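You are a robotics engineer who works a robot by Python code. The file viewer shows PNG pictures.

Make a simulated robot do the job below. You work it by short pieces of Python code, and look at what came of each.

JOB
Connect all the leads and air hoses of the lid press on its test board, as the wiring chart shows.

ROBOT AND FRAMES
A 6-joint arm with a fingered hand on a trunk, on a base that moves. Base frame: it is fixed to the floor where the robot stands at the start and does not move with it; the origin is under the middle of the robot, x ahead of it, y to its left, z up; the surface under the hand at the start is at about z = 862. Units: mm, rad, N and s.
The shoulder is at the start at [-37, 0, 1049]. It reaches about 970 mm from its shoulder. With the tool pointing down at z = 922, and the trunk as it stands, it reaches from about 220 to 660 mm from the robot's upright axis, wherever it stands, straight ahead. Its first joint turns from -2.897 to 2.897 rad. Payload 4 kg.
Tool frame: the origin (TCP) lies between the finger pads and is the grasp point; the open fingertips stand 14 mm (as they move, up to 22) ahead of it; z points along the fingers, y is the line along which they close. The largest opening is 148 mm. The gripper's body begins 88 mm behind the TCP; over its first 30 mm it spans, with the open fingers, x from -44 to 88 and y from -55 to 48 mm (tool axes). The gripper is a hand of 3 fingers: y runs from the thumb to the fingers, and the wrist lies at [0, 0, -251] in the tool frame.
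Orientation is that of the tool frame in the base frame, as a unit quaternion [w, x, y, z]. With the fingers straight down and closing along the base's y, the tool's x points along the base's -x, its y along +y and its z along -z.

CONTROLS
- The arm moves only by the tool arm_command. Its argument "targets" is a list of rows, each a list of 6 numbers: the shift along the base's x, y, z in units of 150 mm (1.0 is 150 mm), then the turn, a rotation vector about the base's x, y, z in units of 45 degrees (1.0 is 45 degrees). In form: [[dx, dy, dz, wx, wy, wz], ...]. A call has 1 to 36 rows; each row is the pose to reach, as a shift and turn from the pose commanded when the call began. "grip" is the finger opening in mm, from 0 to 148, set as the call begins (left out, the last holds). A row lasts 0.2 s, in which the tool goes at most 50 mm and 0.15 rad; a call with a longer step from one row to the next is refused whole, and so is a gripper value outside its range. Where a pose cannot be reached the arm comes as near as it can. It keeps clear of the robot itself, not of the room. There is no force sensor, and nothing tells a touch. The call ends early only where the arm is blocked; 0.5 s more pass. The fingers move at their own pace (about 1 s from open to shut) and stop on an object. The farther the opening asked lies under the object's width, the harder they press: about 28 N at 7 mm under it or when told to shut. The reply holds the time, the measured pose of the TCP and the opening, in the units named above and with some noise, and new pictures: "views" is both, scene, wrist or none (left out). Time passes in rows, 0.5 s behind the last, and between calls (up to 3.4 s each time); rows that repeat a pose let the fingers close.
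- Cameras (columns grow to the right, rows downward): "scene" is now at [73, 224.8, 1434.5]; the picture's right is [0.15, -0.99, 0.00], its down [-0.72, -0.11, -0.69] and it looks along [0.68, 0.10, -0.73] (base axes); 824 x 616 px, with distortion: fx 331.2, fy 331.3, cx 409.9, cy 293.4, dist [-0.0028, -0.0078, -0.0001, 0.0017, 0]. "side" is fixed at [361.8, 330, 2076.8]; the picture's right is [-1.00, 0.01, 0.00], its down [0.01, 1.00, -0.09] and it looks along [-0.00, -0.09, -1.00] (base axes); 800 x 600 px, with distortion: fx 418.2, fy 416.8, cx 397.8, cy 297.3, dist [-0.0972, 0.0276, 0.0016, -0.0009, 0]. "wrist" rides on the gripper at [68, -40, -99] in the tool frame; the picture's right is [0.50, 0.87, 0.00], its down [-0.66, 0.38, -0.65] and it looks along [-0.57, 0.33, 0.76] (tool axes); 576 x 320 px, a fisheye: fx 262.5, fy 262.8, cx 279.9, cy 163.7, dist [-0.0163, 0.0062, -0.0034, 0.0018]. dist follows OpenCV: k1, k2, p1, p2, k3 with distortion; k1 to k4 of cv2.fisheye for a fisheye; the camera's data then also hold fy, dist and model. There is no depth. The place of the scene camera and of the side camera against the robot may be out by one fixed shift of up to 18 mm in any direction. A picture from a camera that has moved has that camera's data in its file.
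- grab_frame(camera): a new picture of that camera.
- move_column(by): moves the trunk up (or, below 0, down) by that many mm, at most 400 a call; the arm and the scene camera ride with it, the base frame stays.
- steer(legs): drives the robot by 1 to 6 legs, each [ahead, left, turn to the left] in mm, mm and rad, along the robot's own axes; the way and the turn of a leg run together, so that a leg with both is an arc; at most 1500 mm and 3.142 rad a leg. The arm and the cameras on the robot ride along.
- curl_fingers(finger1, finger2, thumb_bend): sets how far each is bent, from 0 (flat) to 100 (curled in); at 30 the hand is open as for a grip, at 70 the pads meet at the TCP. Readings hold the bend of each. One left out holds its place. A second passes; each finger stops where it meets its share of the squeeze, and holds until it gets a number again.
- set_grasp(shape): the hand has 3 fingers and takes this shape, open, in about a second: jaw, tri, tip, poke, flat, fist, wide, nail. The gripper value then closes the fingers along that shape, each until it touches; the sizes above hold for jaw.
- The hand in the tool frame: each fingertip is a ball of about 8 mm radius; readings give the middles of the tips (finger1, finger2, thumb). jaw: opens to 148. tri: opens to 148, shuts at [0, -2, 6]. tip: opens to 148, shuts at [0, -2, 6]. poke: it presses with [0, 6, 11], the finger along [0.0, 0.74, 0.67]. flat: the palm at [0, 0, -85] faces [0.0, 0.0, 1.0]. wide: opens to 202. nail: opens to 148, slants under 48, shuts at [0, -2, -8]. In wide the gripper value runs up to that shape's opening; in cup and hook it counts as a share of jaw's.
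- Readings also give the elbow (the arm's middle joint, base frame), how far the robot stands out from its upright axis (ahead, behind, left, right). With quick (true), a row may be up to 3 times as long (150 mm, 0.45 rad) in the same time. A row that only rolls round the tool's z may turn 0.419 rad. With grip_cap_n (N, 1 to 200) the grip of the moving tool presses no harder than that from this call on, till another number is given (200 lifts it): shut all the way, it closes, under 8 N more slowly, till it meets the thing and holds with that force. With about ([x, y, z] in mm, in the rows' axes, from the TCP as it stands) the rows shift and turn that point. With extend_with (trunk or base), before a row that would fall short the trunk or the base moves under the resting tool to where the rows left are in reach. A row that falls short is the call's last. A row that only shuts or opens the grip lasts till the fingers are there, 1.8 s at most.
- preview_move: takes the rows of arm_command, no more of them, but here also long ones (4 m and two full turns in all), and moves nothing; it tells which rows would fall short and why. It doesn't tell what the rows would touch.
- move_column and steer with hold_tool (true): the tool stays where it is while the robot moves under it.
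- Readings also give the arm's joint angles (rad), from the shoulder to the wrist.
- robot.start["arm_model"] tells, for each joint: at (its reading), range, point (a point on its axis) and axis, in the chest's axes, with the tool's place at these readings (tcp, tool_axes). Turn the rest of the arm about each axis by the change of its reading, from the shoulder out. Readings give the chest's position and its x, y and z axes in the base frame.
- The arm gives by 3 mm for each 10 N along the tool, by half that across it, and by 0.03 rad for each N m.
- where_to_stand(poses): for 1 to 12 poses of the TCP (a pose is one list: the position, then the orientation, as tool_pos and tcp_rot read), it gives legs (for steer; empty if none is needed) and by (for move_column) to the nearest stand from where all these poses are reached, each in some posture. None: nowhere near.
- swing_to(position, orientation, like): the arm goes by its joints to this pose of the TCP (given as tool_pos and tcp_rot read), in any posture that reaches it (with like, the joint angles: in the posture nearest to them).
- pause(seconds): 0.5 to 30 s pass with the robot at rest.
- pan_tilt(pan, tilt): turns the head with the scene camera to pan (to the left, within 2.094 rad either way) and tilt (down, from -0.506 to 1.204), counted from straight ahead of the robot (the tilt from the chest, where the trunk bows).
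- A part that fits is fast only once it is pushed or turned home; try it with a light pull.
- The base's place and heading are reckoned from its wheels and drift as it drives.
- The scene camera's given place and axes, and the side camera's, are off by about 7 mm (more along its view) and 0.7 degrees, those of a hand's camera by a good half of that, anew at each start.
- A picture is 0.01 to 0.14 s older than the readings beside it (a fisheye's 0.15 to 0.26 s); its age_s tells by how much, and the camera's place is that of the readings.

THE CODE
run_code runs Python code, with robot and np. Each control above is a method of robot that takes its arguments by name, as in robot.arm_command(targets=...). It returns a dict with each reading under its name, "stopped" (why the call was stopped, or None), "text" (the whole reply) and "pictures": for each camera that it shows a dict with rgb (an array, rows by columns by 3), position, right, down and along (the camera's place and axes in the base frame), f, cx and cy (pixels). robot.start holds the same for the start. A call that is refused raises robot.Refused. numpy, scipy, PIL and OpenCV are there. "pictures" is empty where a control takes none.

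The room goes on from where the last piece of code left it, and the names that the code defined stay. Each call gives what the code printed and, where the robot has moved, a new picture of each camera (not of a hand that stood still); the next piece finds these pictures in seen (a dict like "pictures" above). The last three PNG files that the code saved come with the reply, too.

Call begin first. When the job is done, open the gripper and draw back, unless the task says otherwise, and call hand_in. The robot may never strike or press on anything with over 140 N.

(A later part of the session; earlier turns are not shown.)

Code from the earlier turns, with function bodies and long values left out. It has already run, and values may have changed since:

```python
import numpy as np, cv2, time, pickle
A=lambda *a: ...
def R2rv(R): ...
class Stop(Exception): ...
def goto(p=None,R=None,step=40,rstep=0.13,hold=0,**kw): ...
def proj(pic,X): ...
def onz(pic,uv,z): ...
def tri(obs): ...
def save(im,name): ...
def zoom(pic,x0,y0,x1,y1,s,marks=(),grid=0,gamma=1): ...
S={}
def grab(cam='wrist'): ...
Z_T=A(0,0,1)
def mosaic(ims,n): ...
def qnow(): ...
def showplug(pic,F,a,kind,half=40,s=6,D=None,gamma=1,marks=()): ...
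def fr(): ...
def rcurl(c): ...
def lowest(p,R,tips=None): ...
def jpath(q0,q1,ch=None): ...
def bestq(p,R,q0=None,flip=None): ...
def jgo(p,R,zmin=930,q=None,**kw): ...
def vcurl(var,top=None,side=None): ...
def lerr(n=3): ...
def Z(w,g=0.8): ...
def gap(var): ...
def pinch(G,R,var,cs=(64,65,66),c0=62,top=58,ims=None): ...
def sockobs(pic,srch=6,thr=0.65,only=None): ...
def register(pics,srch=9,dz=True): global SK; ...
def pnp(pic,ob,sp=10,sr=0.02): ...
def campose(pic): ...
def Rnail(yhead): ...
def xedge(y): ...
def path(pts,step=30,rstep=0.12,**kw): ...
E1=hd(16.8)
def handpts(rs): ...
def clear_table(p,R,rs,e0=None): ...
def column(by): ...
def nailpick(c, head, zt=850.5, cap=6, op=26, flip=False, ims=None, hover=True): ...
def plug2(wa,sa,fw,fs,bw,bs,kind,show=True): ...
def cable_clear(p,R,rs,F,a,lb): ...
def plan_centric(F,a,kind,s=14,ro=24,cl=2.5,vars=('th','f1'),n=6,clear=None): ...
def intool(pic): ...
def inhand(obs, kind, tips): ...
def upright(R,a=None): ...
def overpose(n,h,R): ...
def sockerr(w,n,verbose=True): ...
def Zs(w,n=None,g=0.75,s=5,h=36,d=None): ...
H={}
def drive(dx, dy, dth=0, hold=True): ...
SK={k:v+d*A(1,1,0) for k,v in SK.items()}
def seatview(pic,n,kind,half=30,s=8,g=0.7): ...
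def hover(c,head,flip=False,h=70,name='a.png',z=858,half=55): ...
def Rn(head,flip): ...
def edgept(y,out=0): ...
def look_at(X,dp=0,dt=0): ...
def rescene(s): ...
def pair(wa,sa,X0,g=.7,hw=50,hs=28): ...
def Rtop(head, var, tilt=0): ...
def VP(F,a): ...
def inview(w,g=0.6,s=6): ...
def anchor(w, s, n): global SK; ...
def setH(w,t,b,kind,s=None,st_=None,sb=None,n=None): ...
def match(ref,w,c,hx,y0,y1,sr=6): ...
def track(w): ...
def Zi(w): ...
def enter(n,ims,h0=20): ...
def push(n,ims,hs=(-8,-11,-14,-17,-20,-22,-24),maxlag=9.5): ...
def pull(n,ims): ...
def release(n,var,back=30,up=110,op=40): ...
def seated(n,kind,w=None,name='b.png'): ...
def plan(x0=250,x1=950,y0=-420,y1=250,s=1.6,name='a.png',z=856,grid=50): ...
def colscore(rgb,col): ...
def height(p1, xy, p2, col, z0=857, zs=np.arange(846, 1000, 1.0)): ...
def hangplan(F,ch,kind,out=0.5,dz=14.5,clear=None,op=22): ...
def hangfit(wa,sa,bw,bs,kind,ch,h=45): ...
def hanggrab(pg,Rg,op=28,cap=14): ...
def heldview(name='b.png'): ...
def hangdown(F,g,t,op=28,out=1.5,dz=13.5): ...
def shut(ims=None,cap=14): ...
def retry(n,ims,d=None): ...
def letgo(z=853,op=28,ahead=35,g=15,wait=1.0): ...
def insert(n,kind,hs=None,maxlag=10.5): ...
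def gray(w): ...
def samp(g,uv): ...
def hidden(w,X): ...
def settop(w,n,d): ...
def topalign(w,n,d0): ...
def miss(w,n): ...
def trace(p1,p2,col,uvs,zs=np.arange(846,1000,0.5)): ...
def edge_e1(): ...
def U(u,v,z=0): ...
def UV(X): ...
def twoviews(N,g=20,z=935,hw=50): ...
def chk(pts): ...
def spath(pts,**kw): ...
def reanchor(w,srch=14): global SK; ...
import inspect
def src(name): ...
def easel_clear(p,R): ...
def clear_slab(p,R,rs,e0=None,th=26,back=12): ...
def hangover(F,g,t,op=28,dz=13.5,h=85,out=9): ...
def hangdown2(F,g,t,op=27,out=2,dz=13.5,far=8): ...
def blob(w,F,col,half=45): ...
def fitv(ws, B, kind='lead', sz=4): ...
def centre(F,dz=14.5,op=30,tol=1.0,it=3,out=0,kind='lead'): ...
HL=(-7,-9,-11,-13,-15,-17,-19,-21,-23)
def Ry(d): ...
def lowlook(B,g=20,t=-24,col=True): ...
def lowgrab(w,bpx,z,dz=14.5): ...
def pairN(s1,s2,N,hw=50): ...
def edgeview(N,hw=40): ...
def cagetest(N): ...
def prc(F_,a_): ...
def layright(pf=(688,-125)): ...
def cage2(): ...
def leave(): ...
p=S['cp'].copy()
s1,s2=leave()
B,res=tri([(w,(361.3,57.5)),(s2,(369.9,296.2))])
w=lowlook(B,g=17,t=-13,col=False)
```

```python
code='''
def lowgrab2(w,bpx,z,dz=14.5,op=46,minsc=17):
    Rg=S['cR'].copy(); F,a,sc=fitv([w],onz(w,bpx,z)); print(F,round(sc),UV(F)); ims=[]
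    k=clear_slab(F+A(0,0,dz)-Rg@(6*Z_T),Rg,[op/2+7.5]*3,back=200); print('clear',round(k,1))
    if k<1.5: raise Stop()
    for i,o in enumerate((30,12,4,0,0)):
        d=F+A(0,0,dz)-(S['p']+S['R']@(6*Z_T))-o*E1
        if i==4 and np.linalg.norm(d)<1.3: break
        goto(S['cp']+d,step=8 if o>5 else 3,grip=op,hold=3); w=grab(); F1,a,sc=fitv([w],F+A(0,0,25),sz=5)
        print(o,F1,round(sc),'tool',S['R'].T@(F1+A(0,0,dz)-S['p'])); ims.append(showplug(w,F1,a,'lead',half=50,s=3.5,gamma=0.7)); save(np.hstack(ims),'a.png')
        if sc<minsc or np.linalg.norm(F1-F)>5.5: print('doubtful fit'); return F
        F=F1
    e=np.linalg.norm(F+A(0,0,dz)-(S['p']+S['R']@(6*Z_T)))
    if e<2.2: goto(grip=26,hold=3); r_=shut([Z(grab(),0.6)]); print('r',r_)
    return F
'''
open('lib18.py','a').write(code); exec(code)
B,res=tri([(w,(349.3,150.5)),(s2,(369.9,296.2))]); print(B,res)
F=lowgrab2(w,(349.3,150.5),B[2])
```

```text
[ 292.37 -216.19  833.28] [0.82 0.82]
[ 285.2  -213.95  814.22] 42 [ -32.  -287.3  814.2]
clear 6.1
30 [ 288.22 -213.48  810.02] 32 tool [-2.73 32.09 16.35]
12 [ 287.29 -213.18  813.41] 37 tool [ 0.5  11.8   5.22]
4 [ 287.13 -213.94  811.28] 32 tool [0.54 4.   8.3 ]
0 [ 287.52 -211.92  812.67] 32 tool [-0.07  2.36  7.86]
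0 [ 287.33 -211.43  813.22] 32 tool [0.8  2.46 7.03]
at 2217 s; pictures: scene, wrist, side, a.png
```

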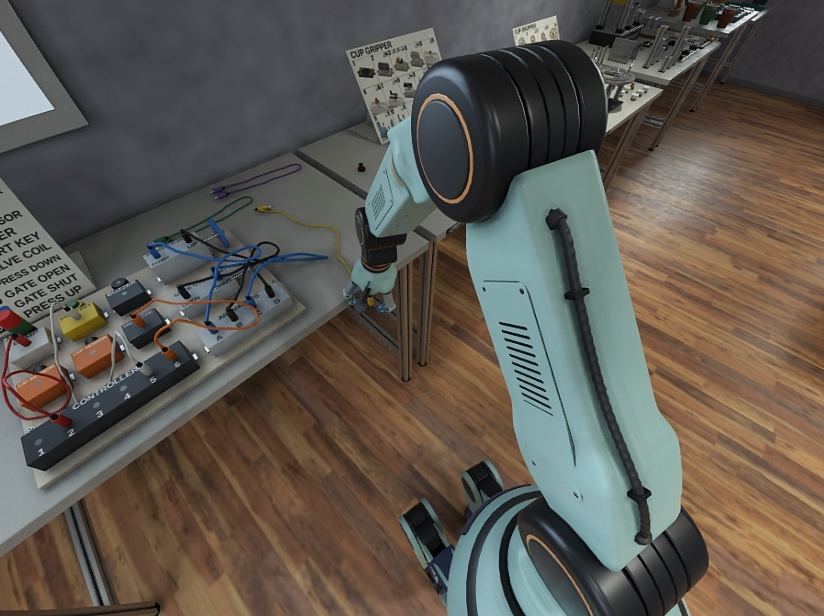

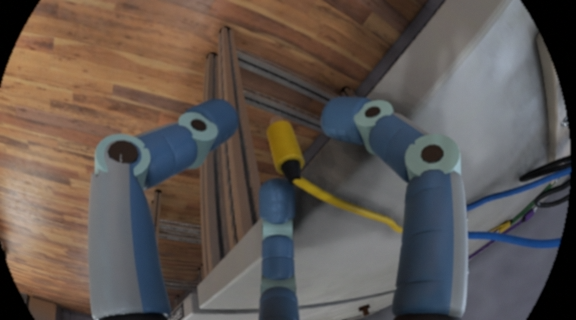

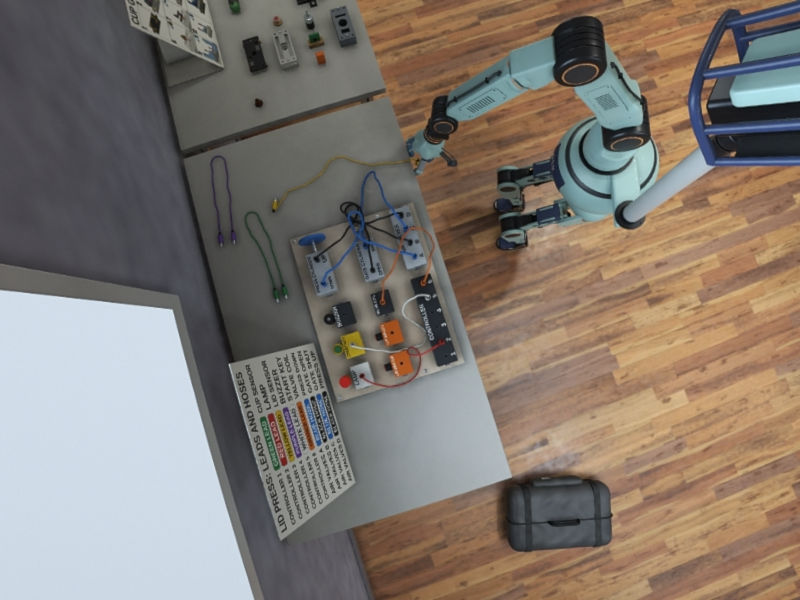

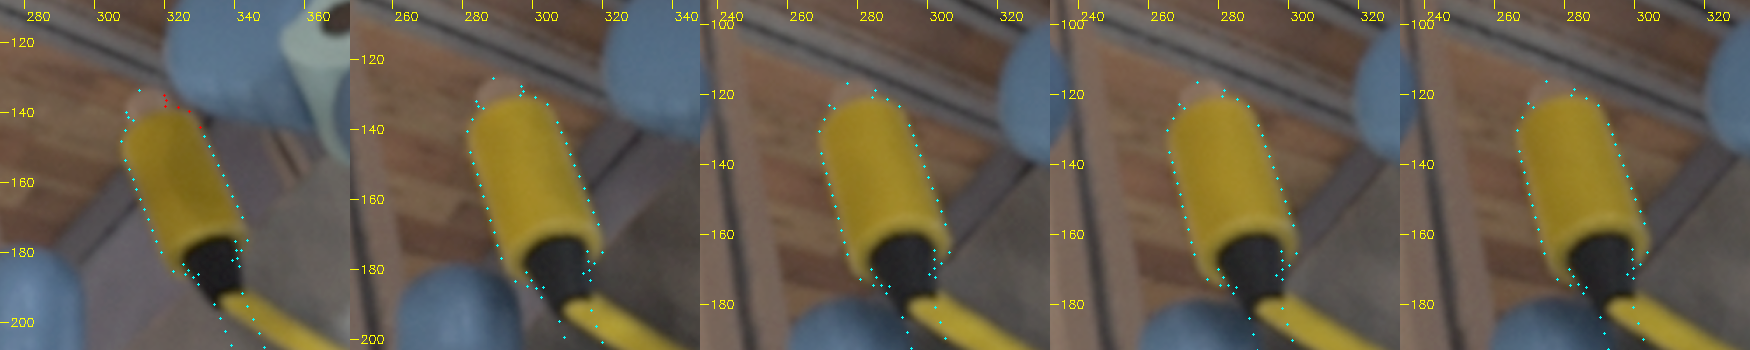

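```python
print(S['p']-S['cp'],np.degrees(R2rv(S['R']@S['cR'].T))); fr(); print(S['r']['fingertips'])
p0=S['cp'].copy(); goto(p0-5*E1,step=3,grip=26,hold=4); print(S['p']-S['cp']); fr()
w=grab(); F1,a,sc=fitv([w],F+A(0,0,25),sz=5); print(F1,round(sc),'tool',S['R'].T@(F1+A(0,0,14.5)-S['p']))
save(zoom(w,220,40,460,260,4,grid=20,gamma=0.7,marks=[proj(w,edgept(y)+A(0,0,z))[0] for y in (-150,-170,-190,-210,-230,-250,-270) for z in (850,825)]),'a.png')
```

```text
[-6.26 -0.6   1.33] [ 0.01 -0.29 -0.89]
r [30.96 30.58 31.5 ] z [6.1 5.2 6.2] bend [58.0, 58.0, 58.0] world z [831.59 832.28 820.73]
[[26.8, 15.5, 6.1], [-27.0, 14.4, 5.2], [-0.1, -31.5, 6.2]]
[-0.17 -0.36 -1.97]
r [20.45 21.43 20.9 ] z [5.6 6.5 6. ] bend [63.0, 63.0, 63.0] world z [827.6  826.66 820.19]
[ 287.63 -214.13  811.09] 24 tool [-0.41  1.42  5.57]
at 2218 s; pictures: scene, wrist, side, a.png
```

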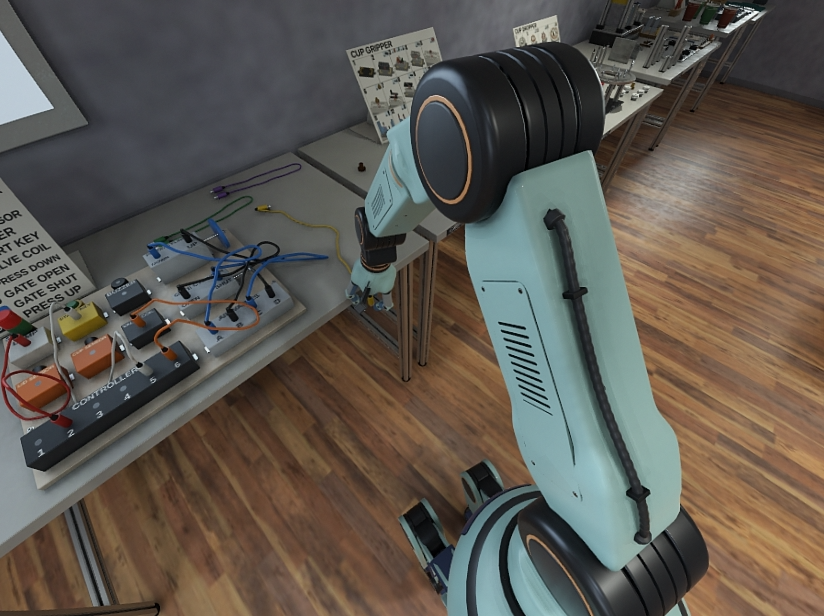

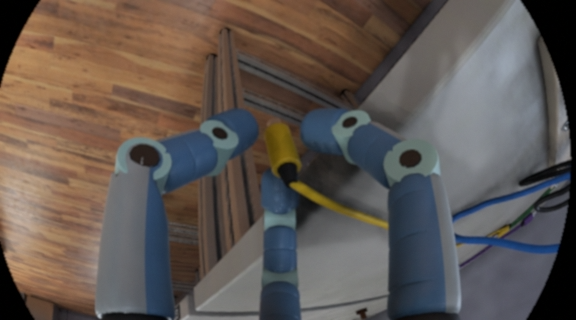

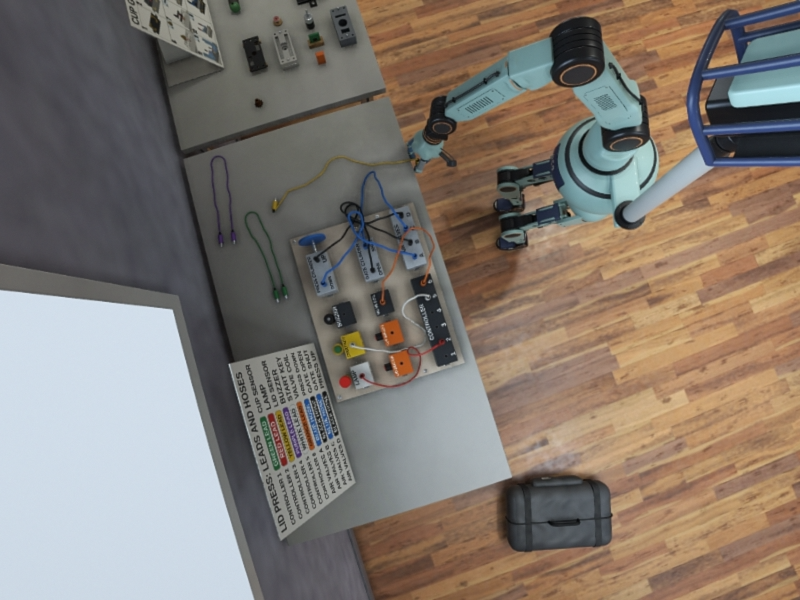

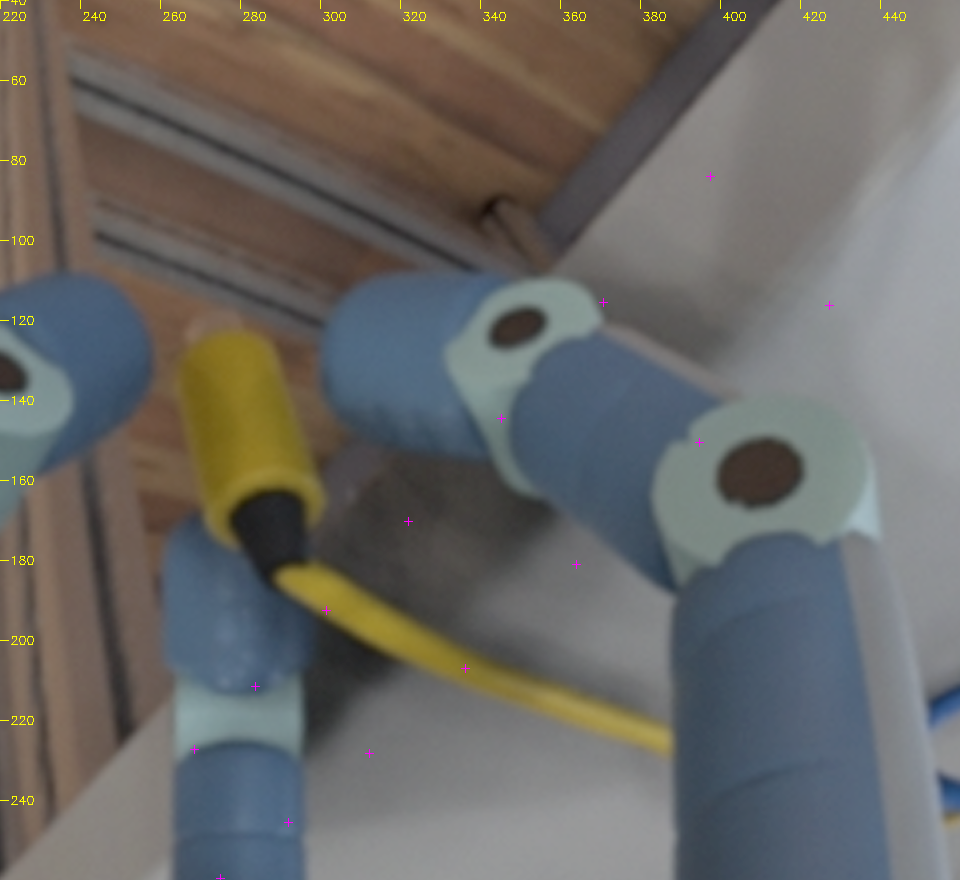

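```python
r_=shut([Z(grab(),0.6)]); print(r_,S['p']-S['cp']); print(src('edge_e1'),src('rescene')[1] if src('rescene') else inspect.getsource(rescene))
```

```text
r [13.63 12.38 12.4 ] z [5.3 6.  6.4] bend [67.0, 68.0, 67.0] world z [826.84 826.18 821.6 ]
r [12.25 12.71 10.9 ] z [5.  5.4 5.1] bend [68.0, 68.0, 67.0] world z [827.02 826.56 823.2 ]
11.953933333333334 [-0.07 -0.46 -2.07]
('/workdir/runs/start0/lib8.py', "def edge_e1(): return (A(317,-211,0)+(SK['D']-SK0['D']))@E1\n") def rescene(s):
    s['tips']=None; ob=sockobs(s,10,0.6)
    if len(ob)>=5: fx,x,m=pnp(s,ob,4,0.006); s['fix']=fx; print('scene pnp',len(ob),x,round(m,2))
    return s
at 2221 s; pictures: scene, wrist, side, b.png
```

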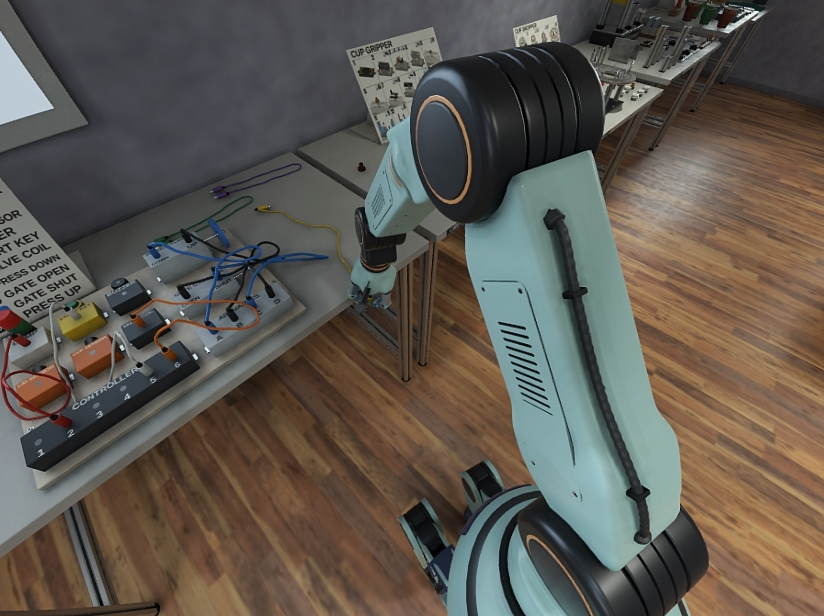

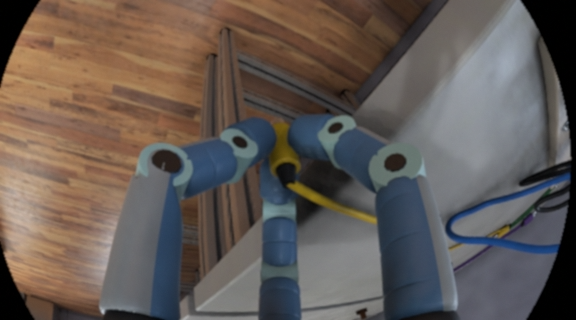

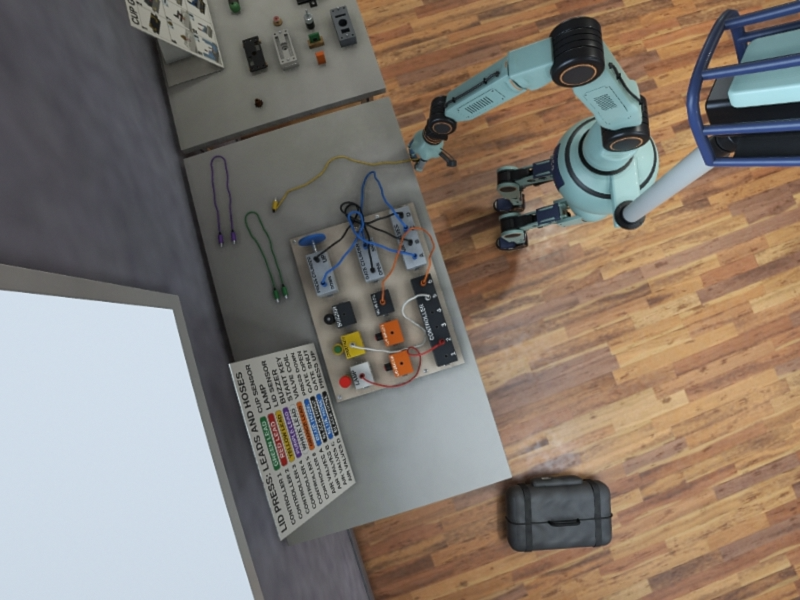

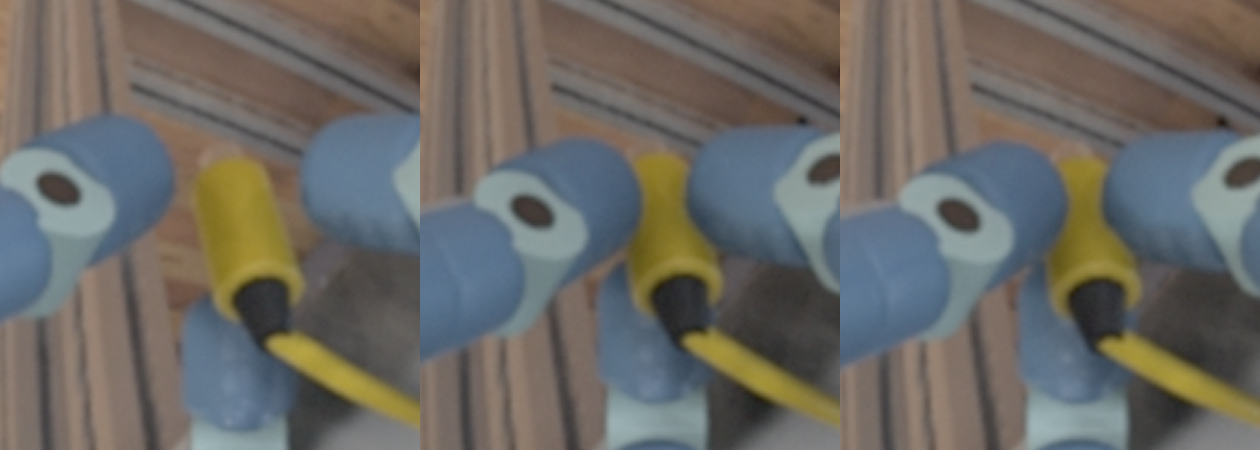

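```python
code='''
def liftright():
    R=S['cR'].copy(); p=S['cp'].copy()
    spath([(p-6*E1+A(0,0,30),R),(p+A(0,0,100),R),(A(310,-210,1020),Rtop(10,'th',-10))],step=14)
    b=S['r']['robot x, y, heading']; drive(-68-b[0],-172-b[1])
    spath([(A(440,-180,1190),Rtop(10,'th',-18))],step=16)
    b=S['r']['robot x, y, heading']; drive(70-b[0],-150-b[1])
    R=Rtop(10,'th',-28)
    spath([(A(560,-150,1290),Rtop(10,'th',-25)),(A(545,-160,1375),R),(A(510,-170,1415),R)],step=12); goto(hold=3); fr()
    s=grab('scene'); save(s['rgb'],'b.png')
def carryto(v):
    R=S['cR'].copy()
    drive(-20,-65,hold=False); drive(-255,0,hold=False); print(UV(S['p']))
    spath([(S['cp']+A(-90,20,0),R)],step=14)
    d=U(-80,v,0)-S['p']; drive(d[0],d[1],hold=False); print(UV(S['p']))
'''
open('lib18.py','a').write(code); exec(code)
liftright()
```

```text
[-65.4, -170.5, 0.001] [309.0, -210.3, 1019.4] [0.148, -0.115, 0.0, 2.068, 0.103, 0.848, -0.38]
[65.4, -148.3, 0.005] [434.2, -179.9, 1189.5] [0.178, -0.312, 0.0, 1.801, 0.15, 1.182, -0.38]
r [12.25 12.71 10.9 ] z [5.  5.4 5.1] bend [68.0, 68.0, 68.0] world z [1414.32 1413.83 1406.37]
at 2243 s; pictures: scene, wrist, side, b.png
```

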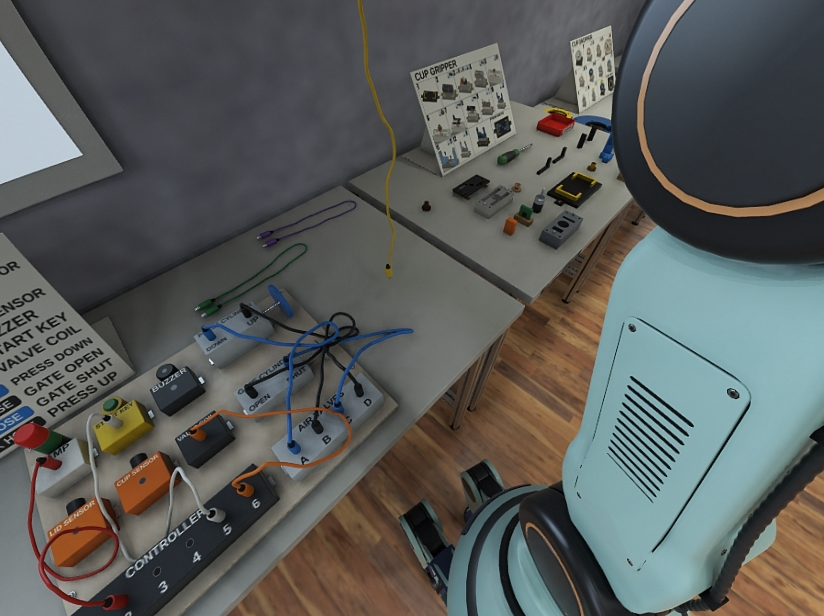

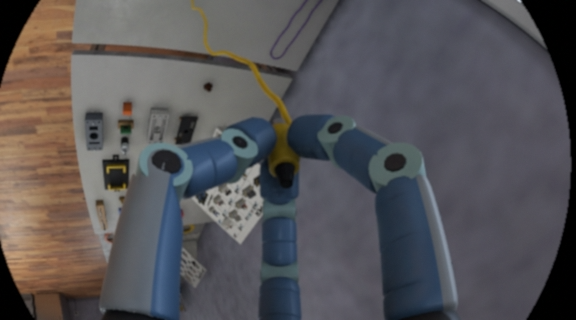

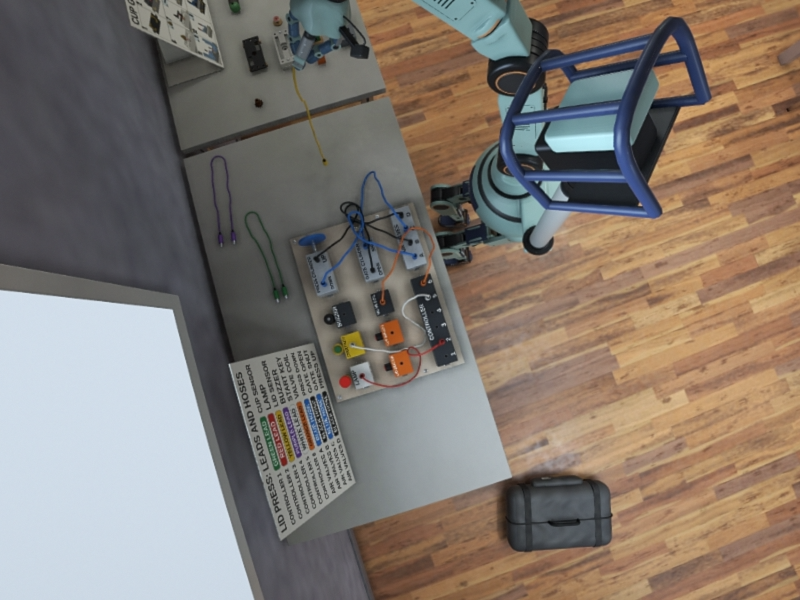

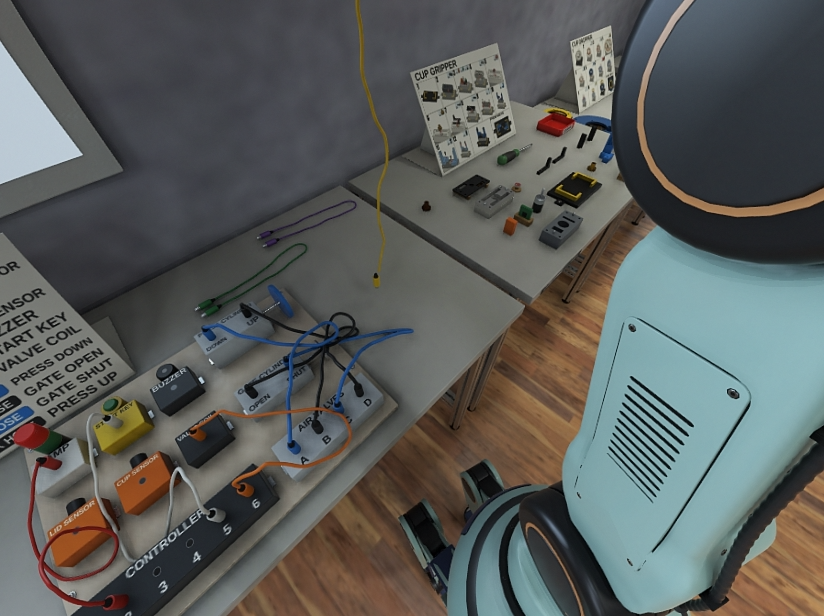

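```python
carryto(385)
spath([(U(-60,385,1250),Rtop(20,'th',-20)),(U(-45,385,1130),Rtop(40,'th',-8)),(U(0,380,1120),Rtop(130,'th',0)),(U(120,365,1090),Rtop(140,'th',-3))],step=18)
b=S['r']['robot x, y, heading']; drive(-110-b[0],370-b[1])
n='LID'
spath([(U(215,330,1070),Rtop(148,'th',-3))],step=16); goto(hold=3); print(qnow()); fr()
w=grab(); s=rescene(grab('scene'))
ims=[]
for p_,hw in ((w,80),(s,50)):
    c=proj(p_,U(190,283,920))[0]; x,y=int(c[0]),int(c[1]); ims.append(zoom(p_,x-hw,y-hw,x+hw,y+hw,400/hw,grid=20 if hw>60 else 10,gamma=0.8))
save(np.hstack(ims),'a.png')
```

```text
[44.7, -213.7, 0.005] [490.4, -233.3, 1415.0] [0.168, 0.014, 0.0, 0.768, 0.185, 1.71, -0.258]
[-212.1, -212.4, -0.0] [235.8, -232.9, 1416.7] [0.168, 0.014, 0.0, 0.768, 0.185, 1.71, -0.258]
[ -84.8 -291.1 1416.7]
[-311.7, 419.4, 0.006] [43.2, 421.8, 1417.3] [0.136, -0.272, 0.0, 1.112, 0.166, 1.649, -0.246]
[ -79.9  391.3 1417.3]
[-109.9, 369.0, 0.006] [241.9, 454.8, 1090.6] [-0.202, -0.099, 0.0, 1.827, 0.009, 1.265, -2.234]
[-0.14  0.17  1.52  0.01  1.31 -2.44]
r [12.25 12.71 10.9 ] z [5.  5.4 5.1] bend [68.0, 68.0, 68.0] world z [1065.89 1065.67 1065.09]
scene pnp 6 [ 4.96  3.21 -3.64  0.09 -0.34 -3.04] 0.04
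at 2275 s; pictures: scene, wrist, side, a.png
```

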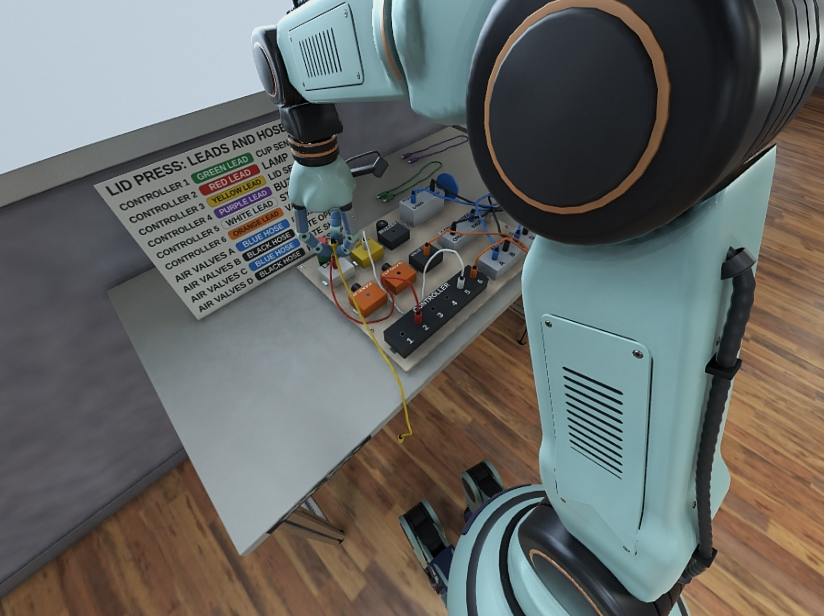

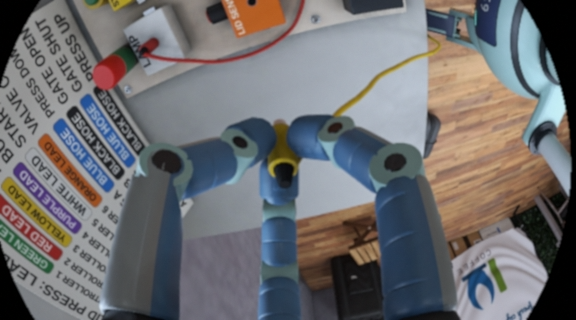

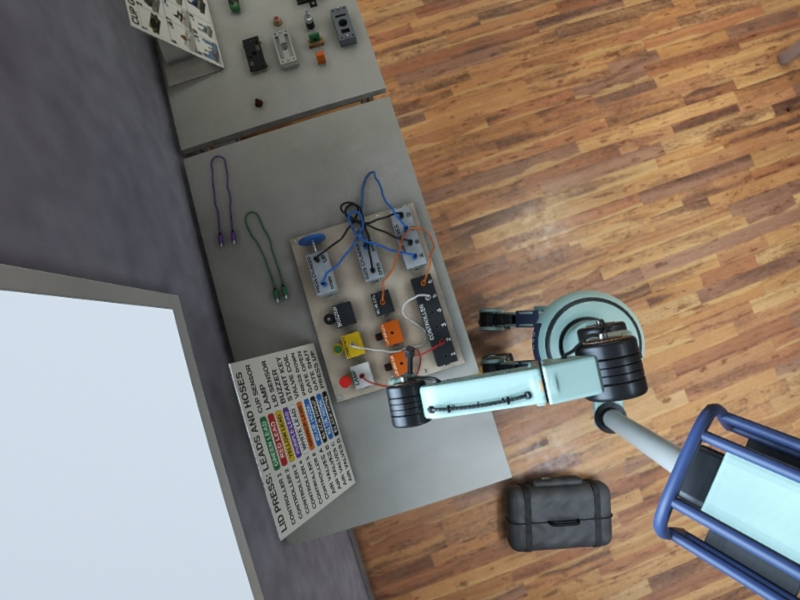

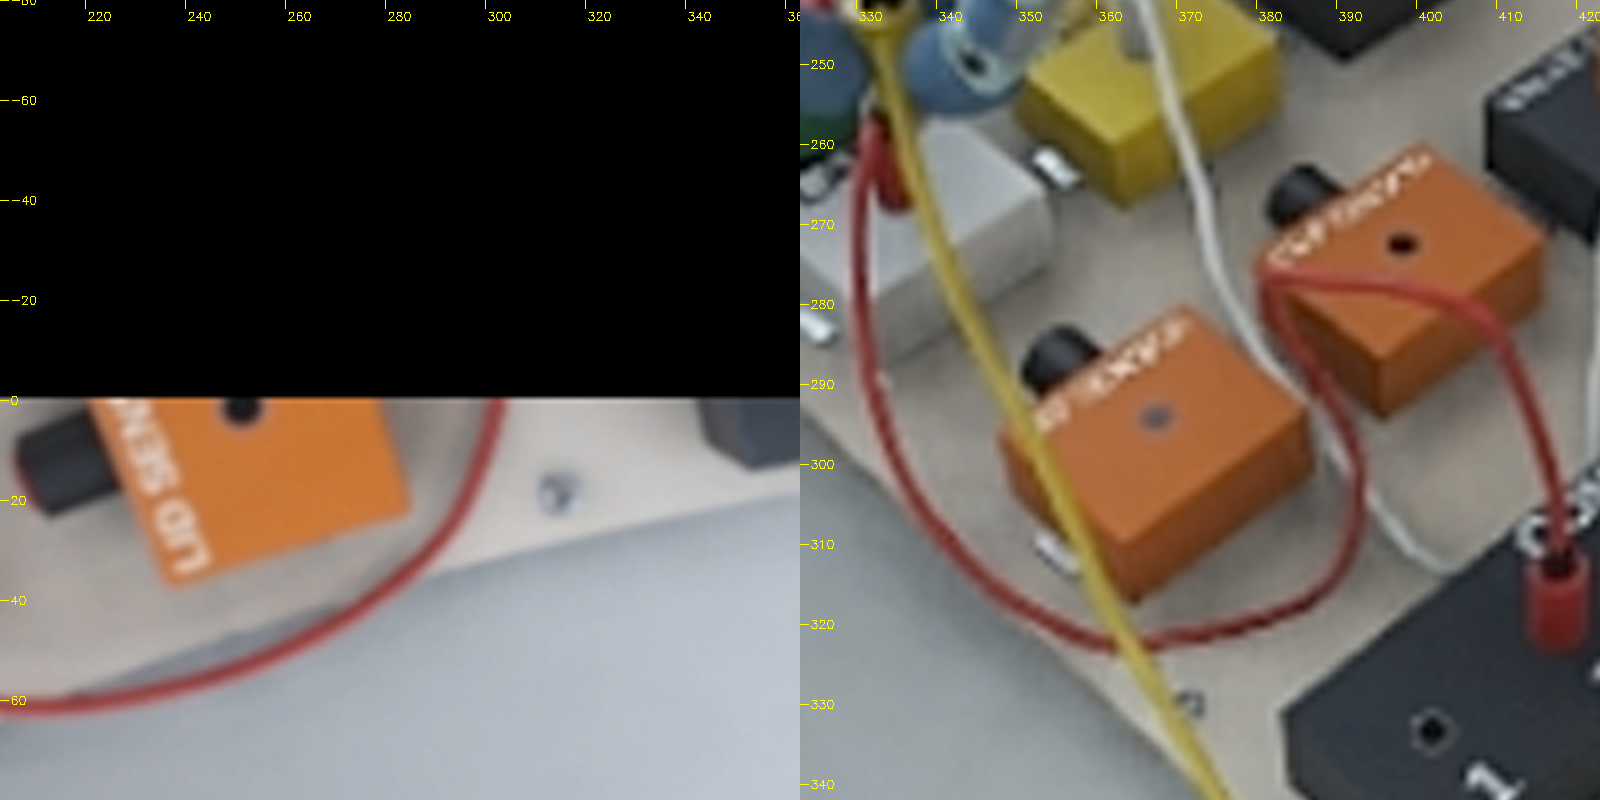

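```python
sd=grab('side'); print([ (UV(X),r) for X,r in [tri([(s,(382,277)),(sd,q)]) for q in ((411,349),(415,347),(407,351))]])
spath([(SK[n]+A(0,0,130),Rtop(135,'th',-3)),(SK[n]+A(0,0,92),Rtop(135,'th',-3))],step=14); goto(hold=3); print(qnow())
w,s=heldview('a.png')
```

```text
[(array([177.1, 262.1, 959.9]), array([4.96, 4.96])), (array([168.5, 263.3, 967.7]), array([9.5, 9.5])), (array([185.8, 261. , 952.1]), array([0.37, 0.37]))]
[-0.04  0.26  1.64  0.03  1.1  -2.33]
scene pnp 6 [ 4.32  1.94 -5.7  -0.46 -0.14 -3.22] 0.06
at 2282 s; pictures: scene, wrist, side, a.png
```

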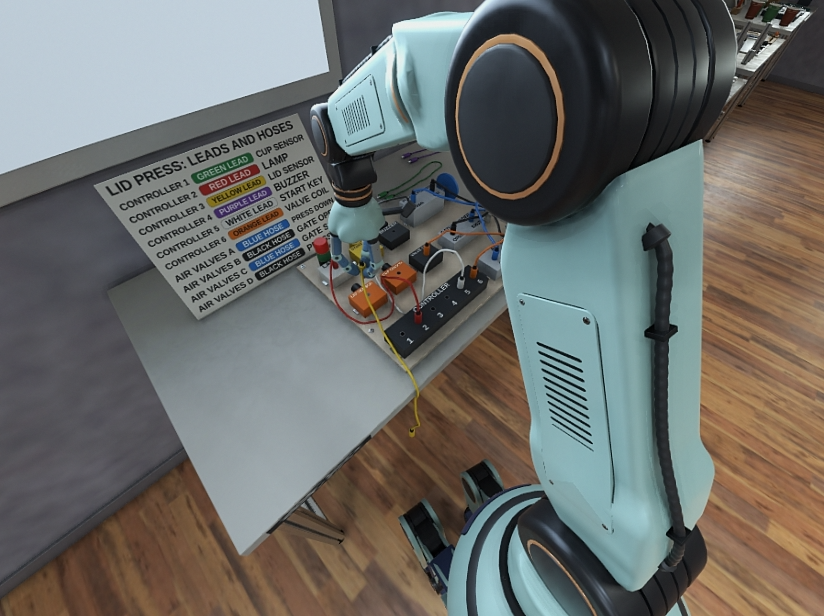

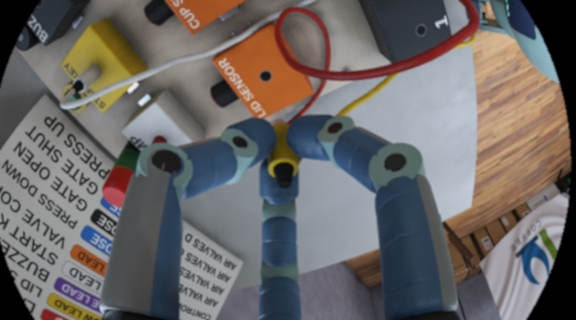

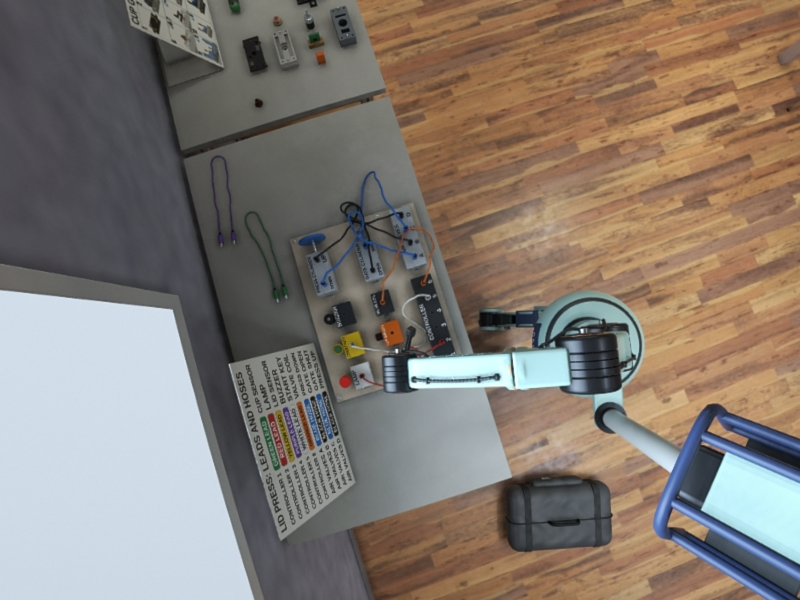

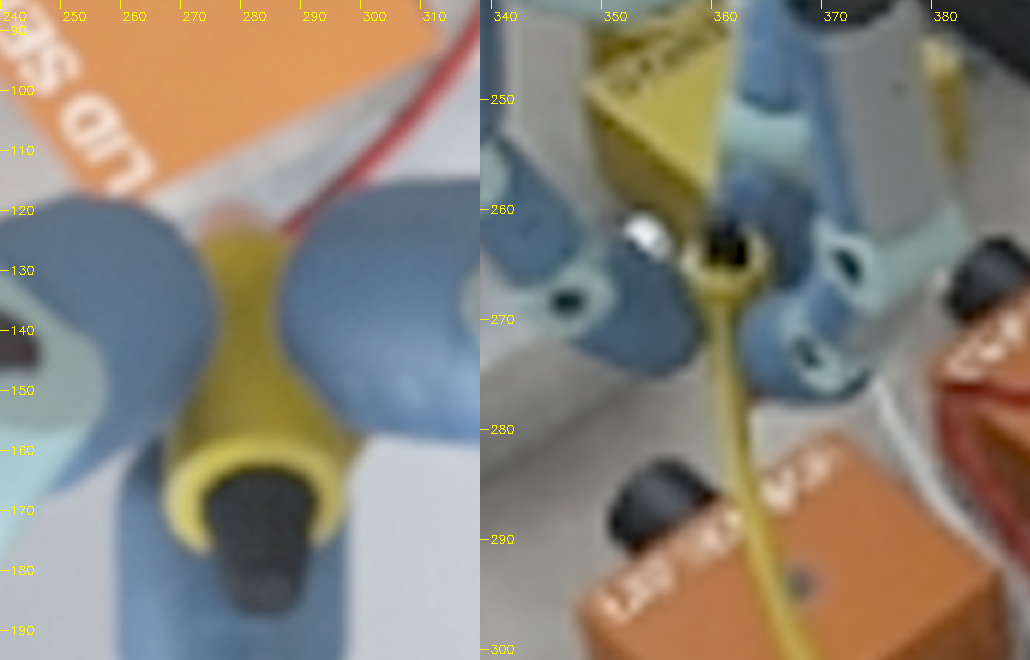

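```python
reanchor(w); H.pop('top',None); H.pop('d',None)
setH(w,(278.5,125),(282.3,168),'lead',s,None,(361.3,264.7),n)
ims=[]; H.pop('z0',None); ok=enter(n,ims); print(ok); save(mosaic(ims,len(ims)),'a.png')
```

```text
reanchor ['C1', 'LID'] [ 7.03 -3.26  0.  ]
scene pnp 6 [ 4.07 -3.03 -0.69  0.08 -0.   -3.34] 0.06
tip [ 0.08 -0.91 27.69] back [-1.    1.82 -5.36] axis [ 0.03 -0.08  1.  ] tilt 5.1 cost 0.5 sd [0.64 0.47 0.93]
track [0.5 0.5] 0.87 [0. 0.] 0.96
miss [ -1.77  -0.44 -21.11]
track [0. 0.] 0.8 [ 0.   -0.25] 0.96
miss [ 0.1  -0.45 -9.79]
miss [ 0.16  0.03 -5.74]
at -5: miss [0.04 0.35 4.19] lag 1.2 back moved [ 0.25 -1.  ] 0.95
True
at 2294 s; pictures: scene, wrist, side, a.png
```

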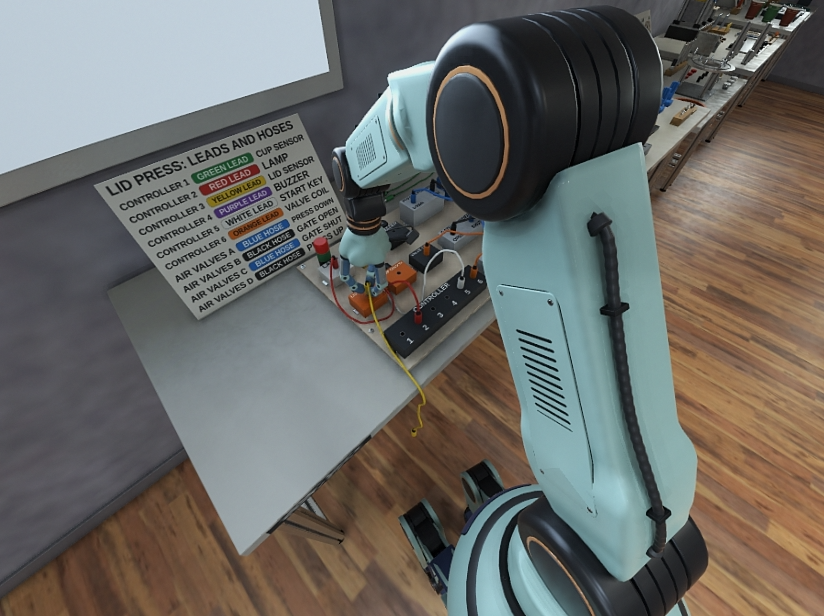

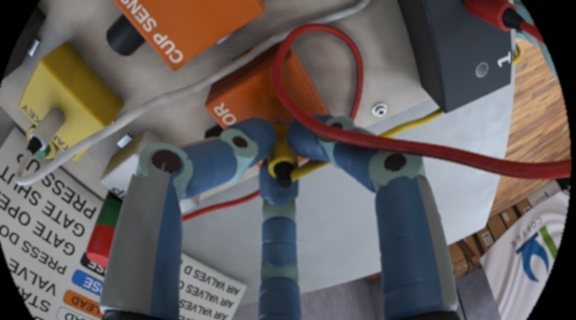

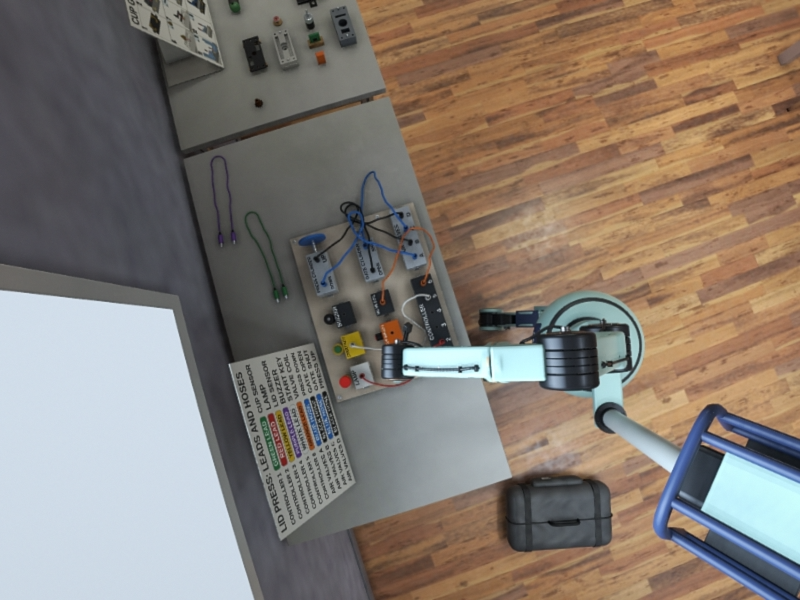

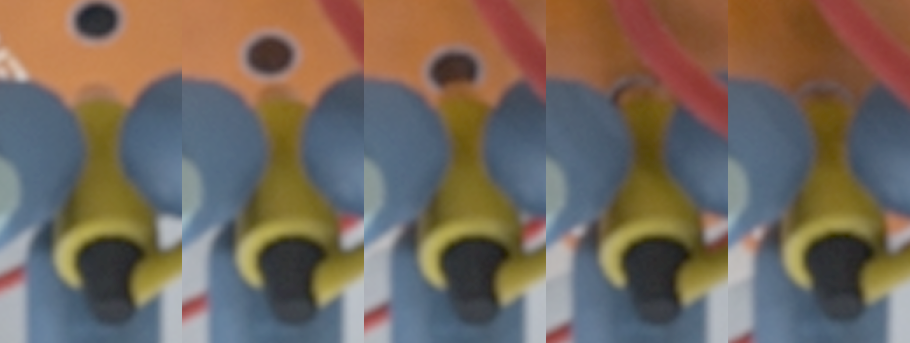

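```python
ims=[]; push(n,ims,hs=HL,maxlag=8.5); fr(); pull(n,ims); save(mosaic(ims,len(ims)),'a.png')
```

```text
-7 lag 0.9 hand depth 6.3 slip [ 0.25 -0.75] 0.94
-9 lag 1.1 hand depth 8.3 slip [ 0.75 -1.  ] 0.95
-11 lag 2.7 hand depth 8.7 slip [ 0.25 -0.5 ] 0.94
-13 lag 4.3 hand depth 9.3 slip [0.25 0.  ] 0.96
-15 lag 4.2 hand depth 11.4 slip [0.25 0.5 ] 0.95
-17 lag 4.3 hand depth 13.6 slip [0.25 0.5 ] 0.96
-19 lag 5.7 hand depth 14.3 slip [0.25 1.75] 0.96
-21 lag 7.3 hand depth 14.7 slip [0.5  2.75] 0.95
-23 lag 7.9 hand depth 16.0 slip [0.75 4.  ] 0.95
r [13.2  11.96 10.6 ] z [4.2 5.6 4.1] bend [69.0, 68.0, 67.0] world z [903.8  903.1  902.88]
pull 0.5 lag 2.2 hand depth 14.3
pull 3.0 lag 0.1 hand depth 13.9
pull 0.5 lag 2.2 hand depth 14.3
at 2302 s; pictures: scene, wrist, side, a.png
```

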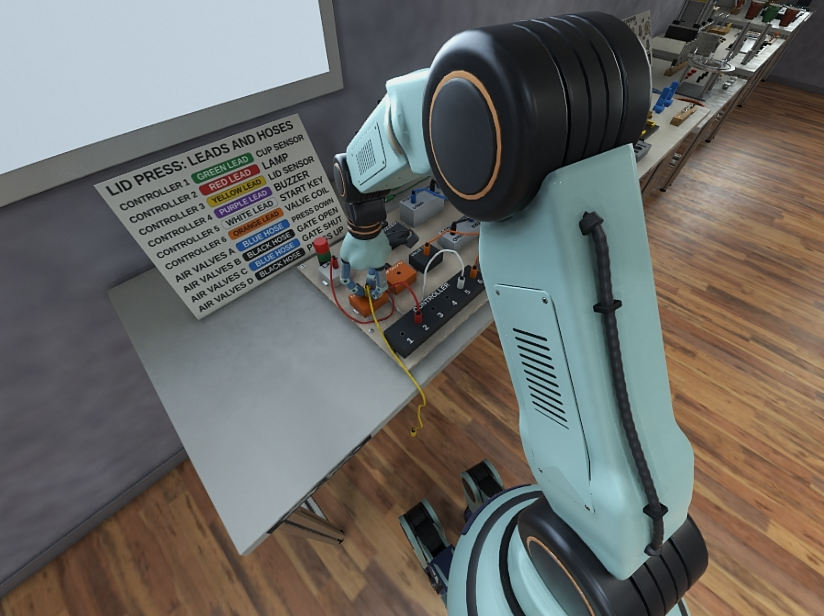

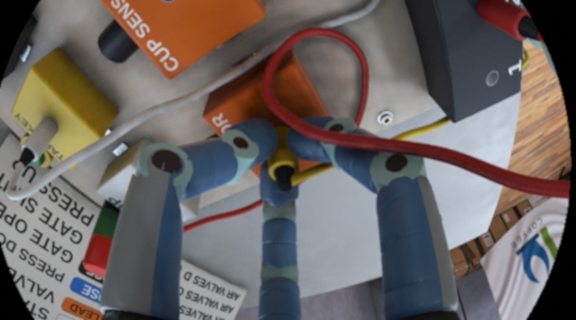

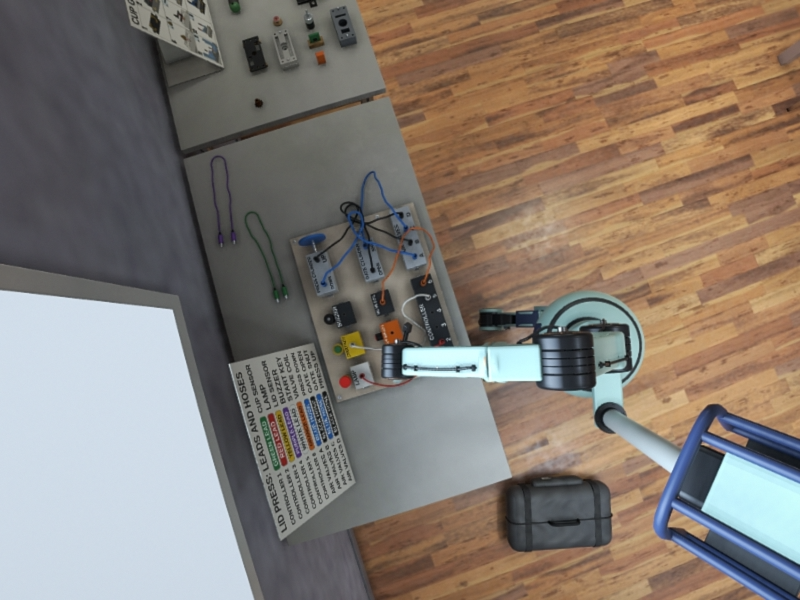

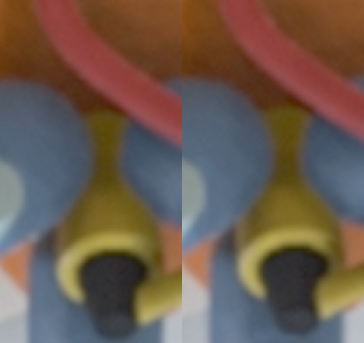

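```python
release(n,'th',back=0,up=80,op=28); w=grab(); save(w['rgb'],'a.png'); seated(n,'lead')
```

```text
scene pnp 5 [ 4.51 -1.97  0.97  0.56 -0.13 -3.31] 0.05
LID front face above the top: -4.1 mm
at 2306 s; pictures: scene, wrist, side, a.png, b.png
```

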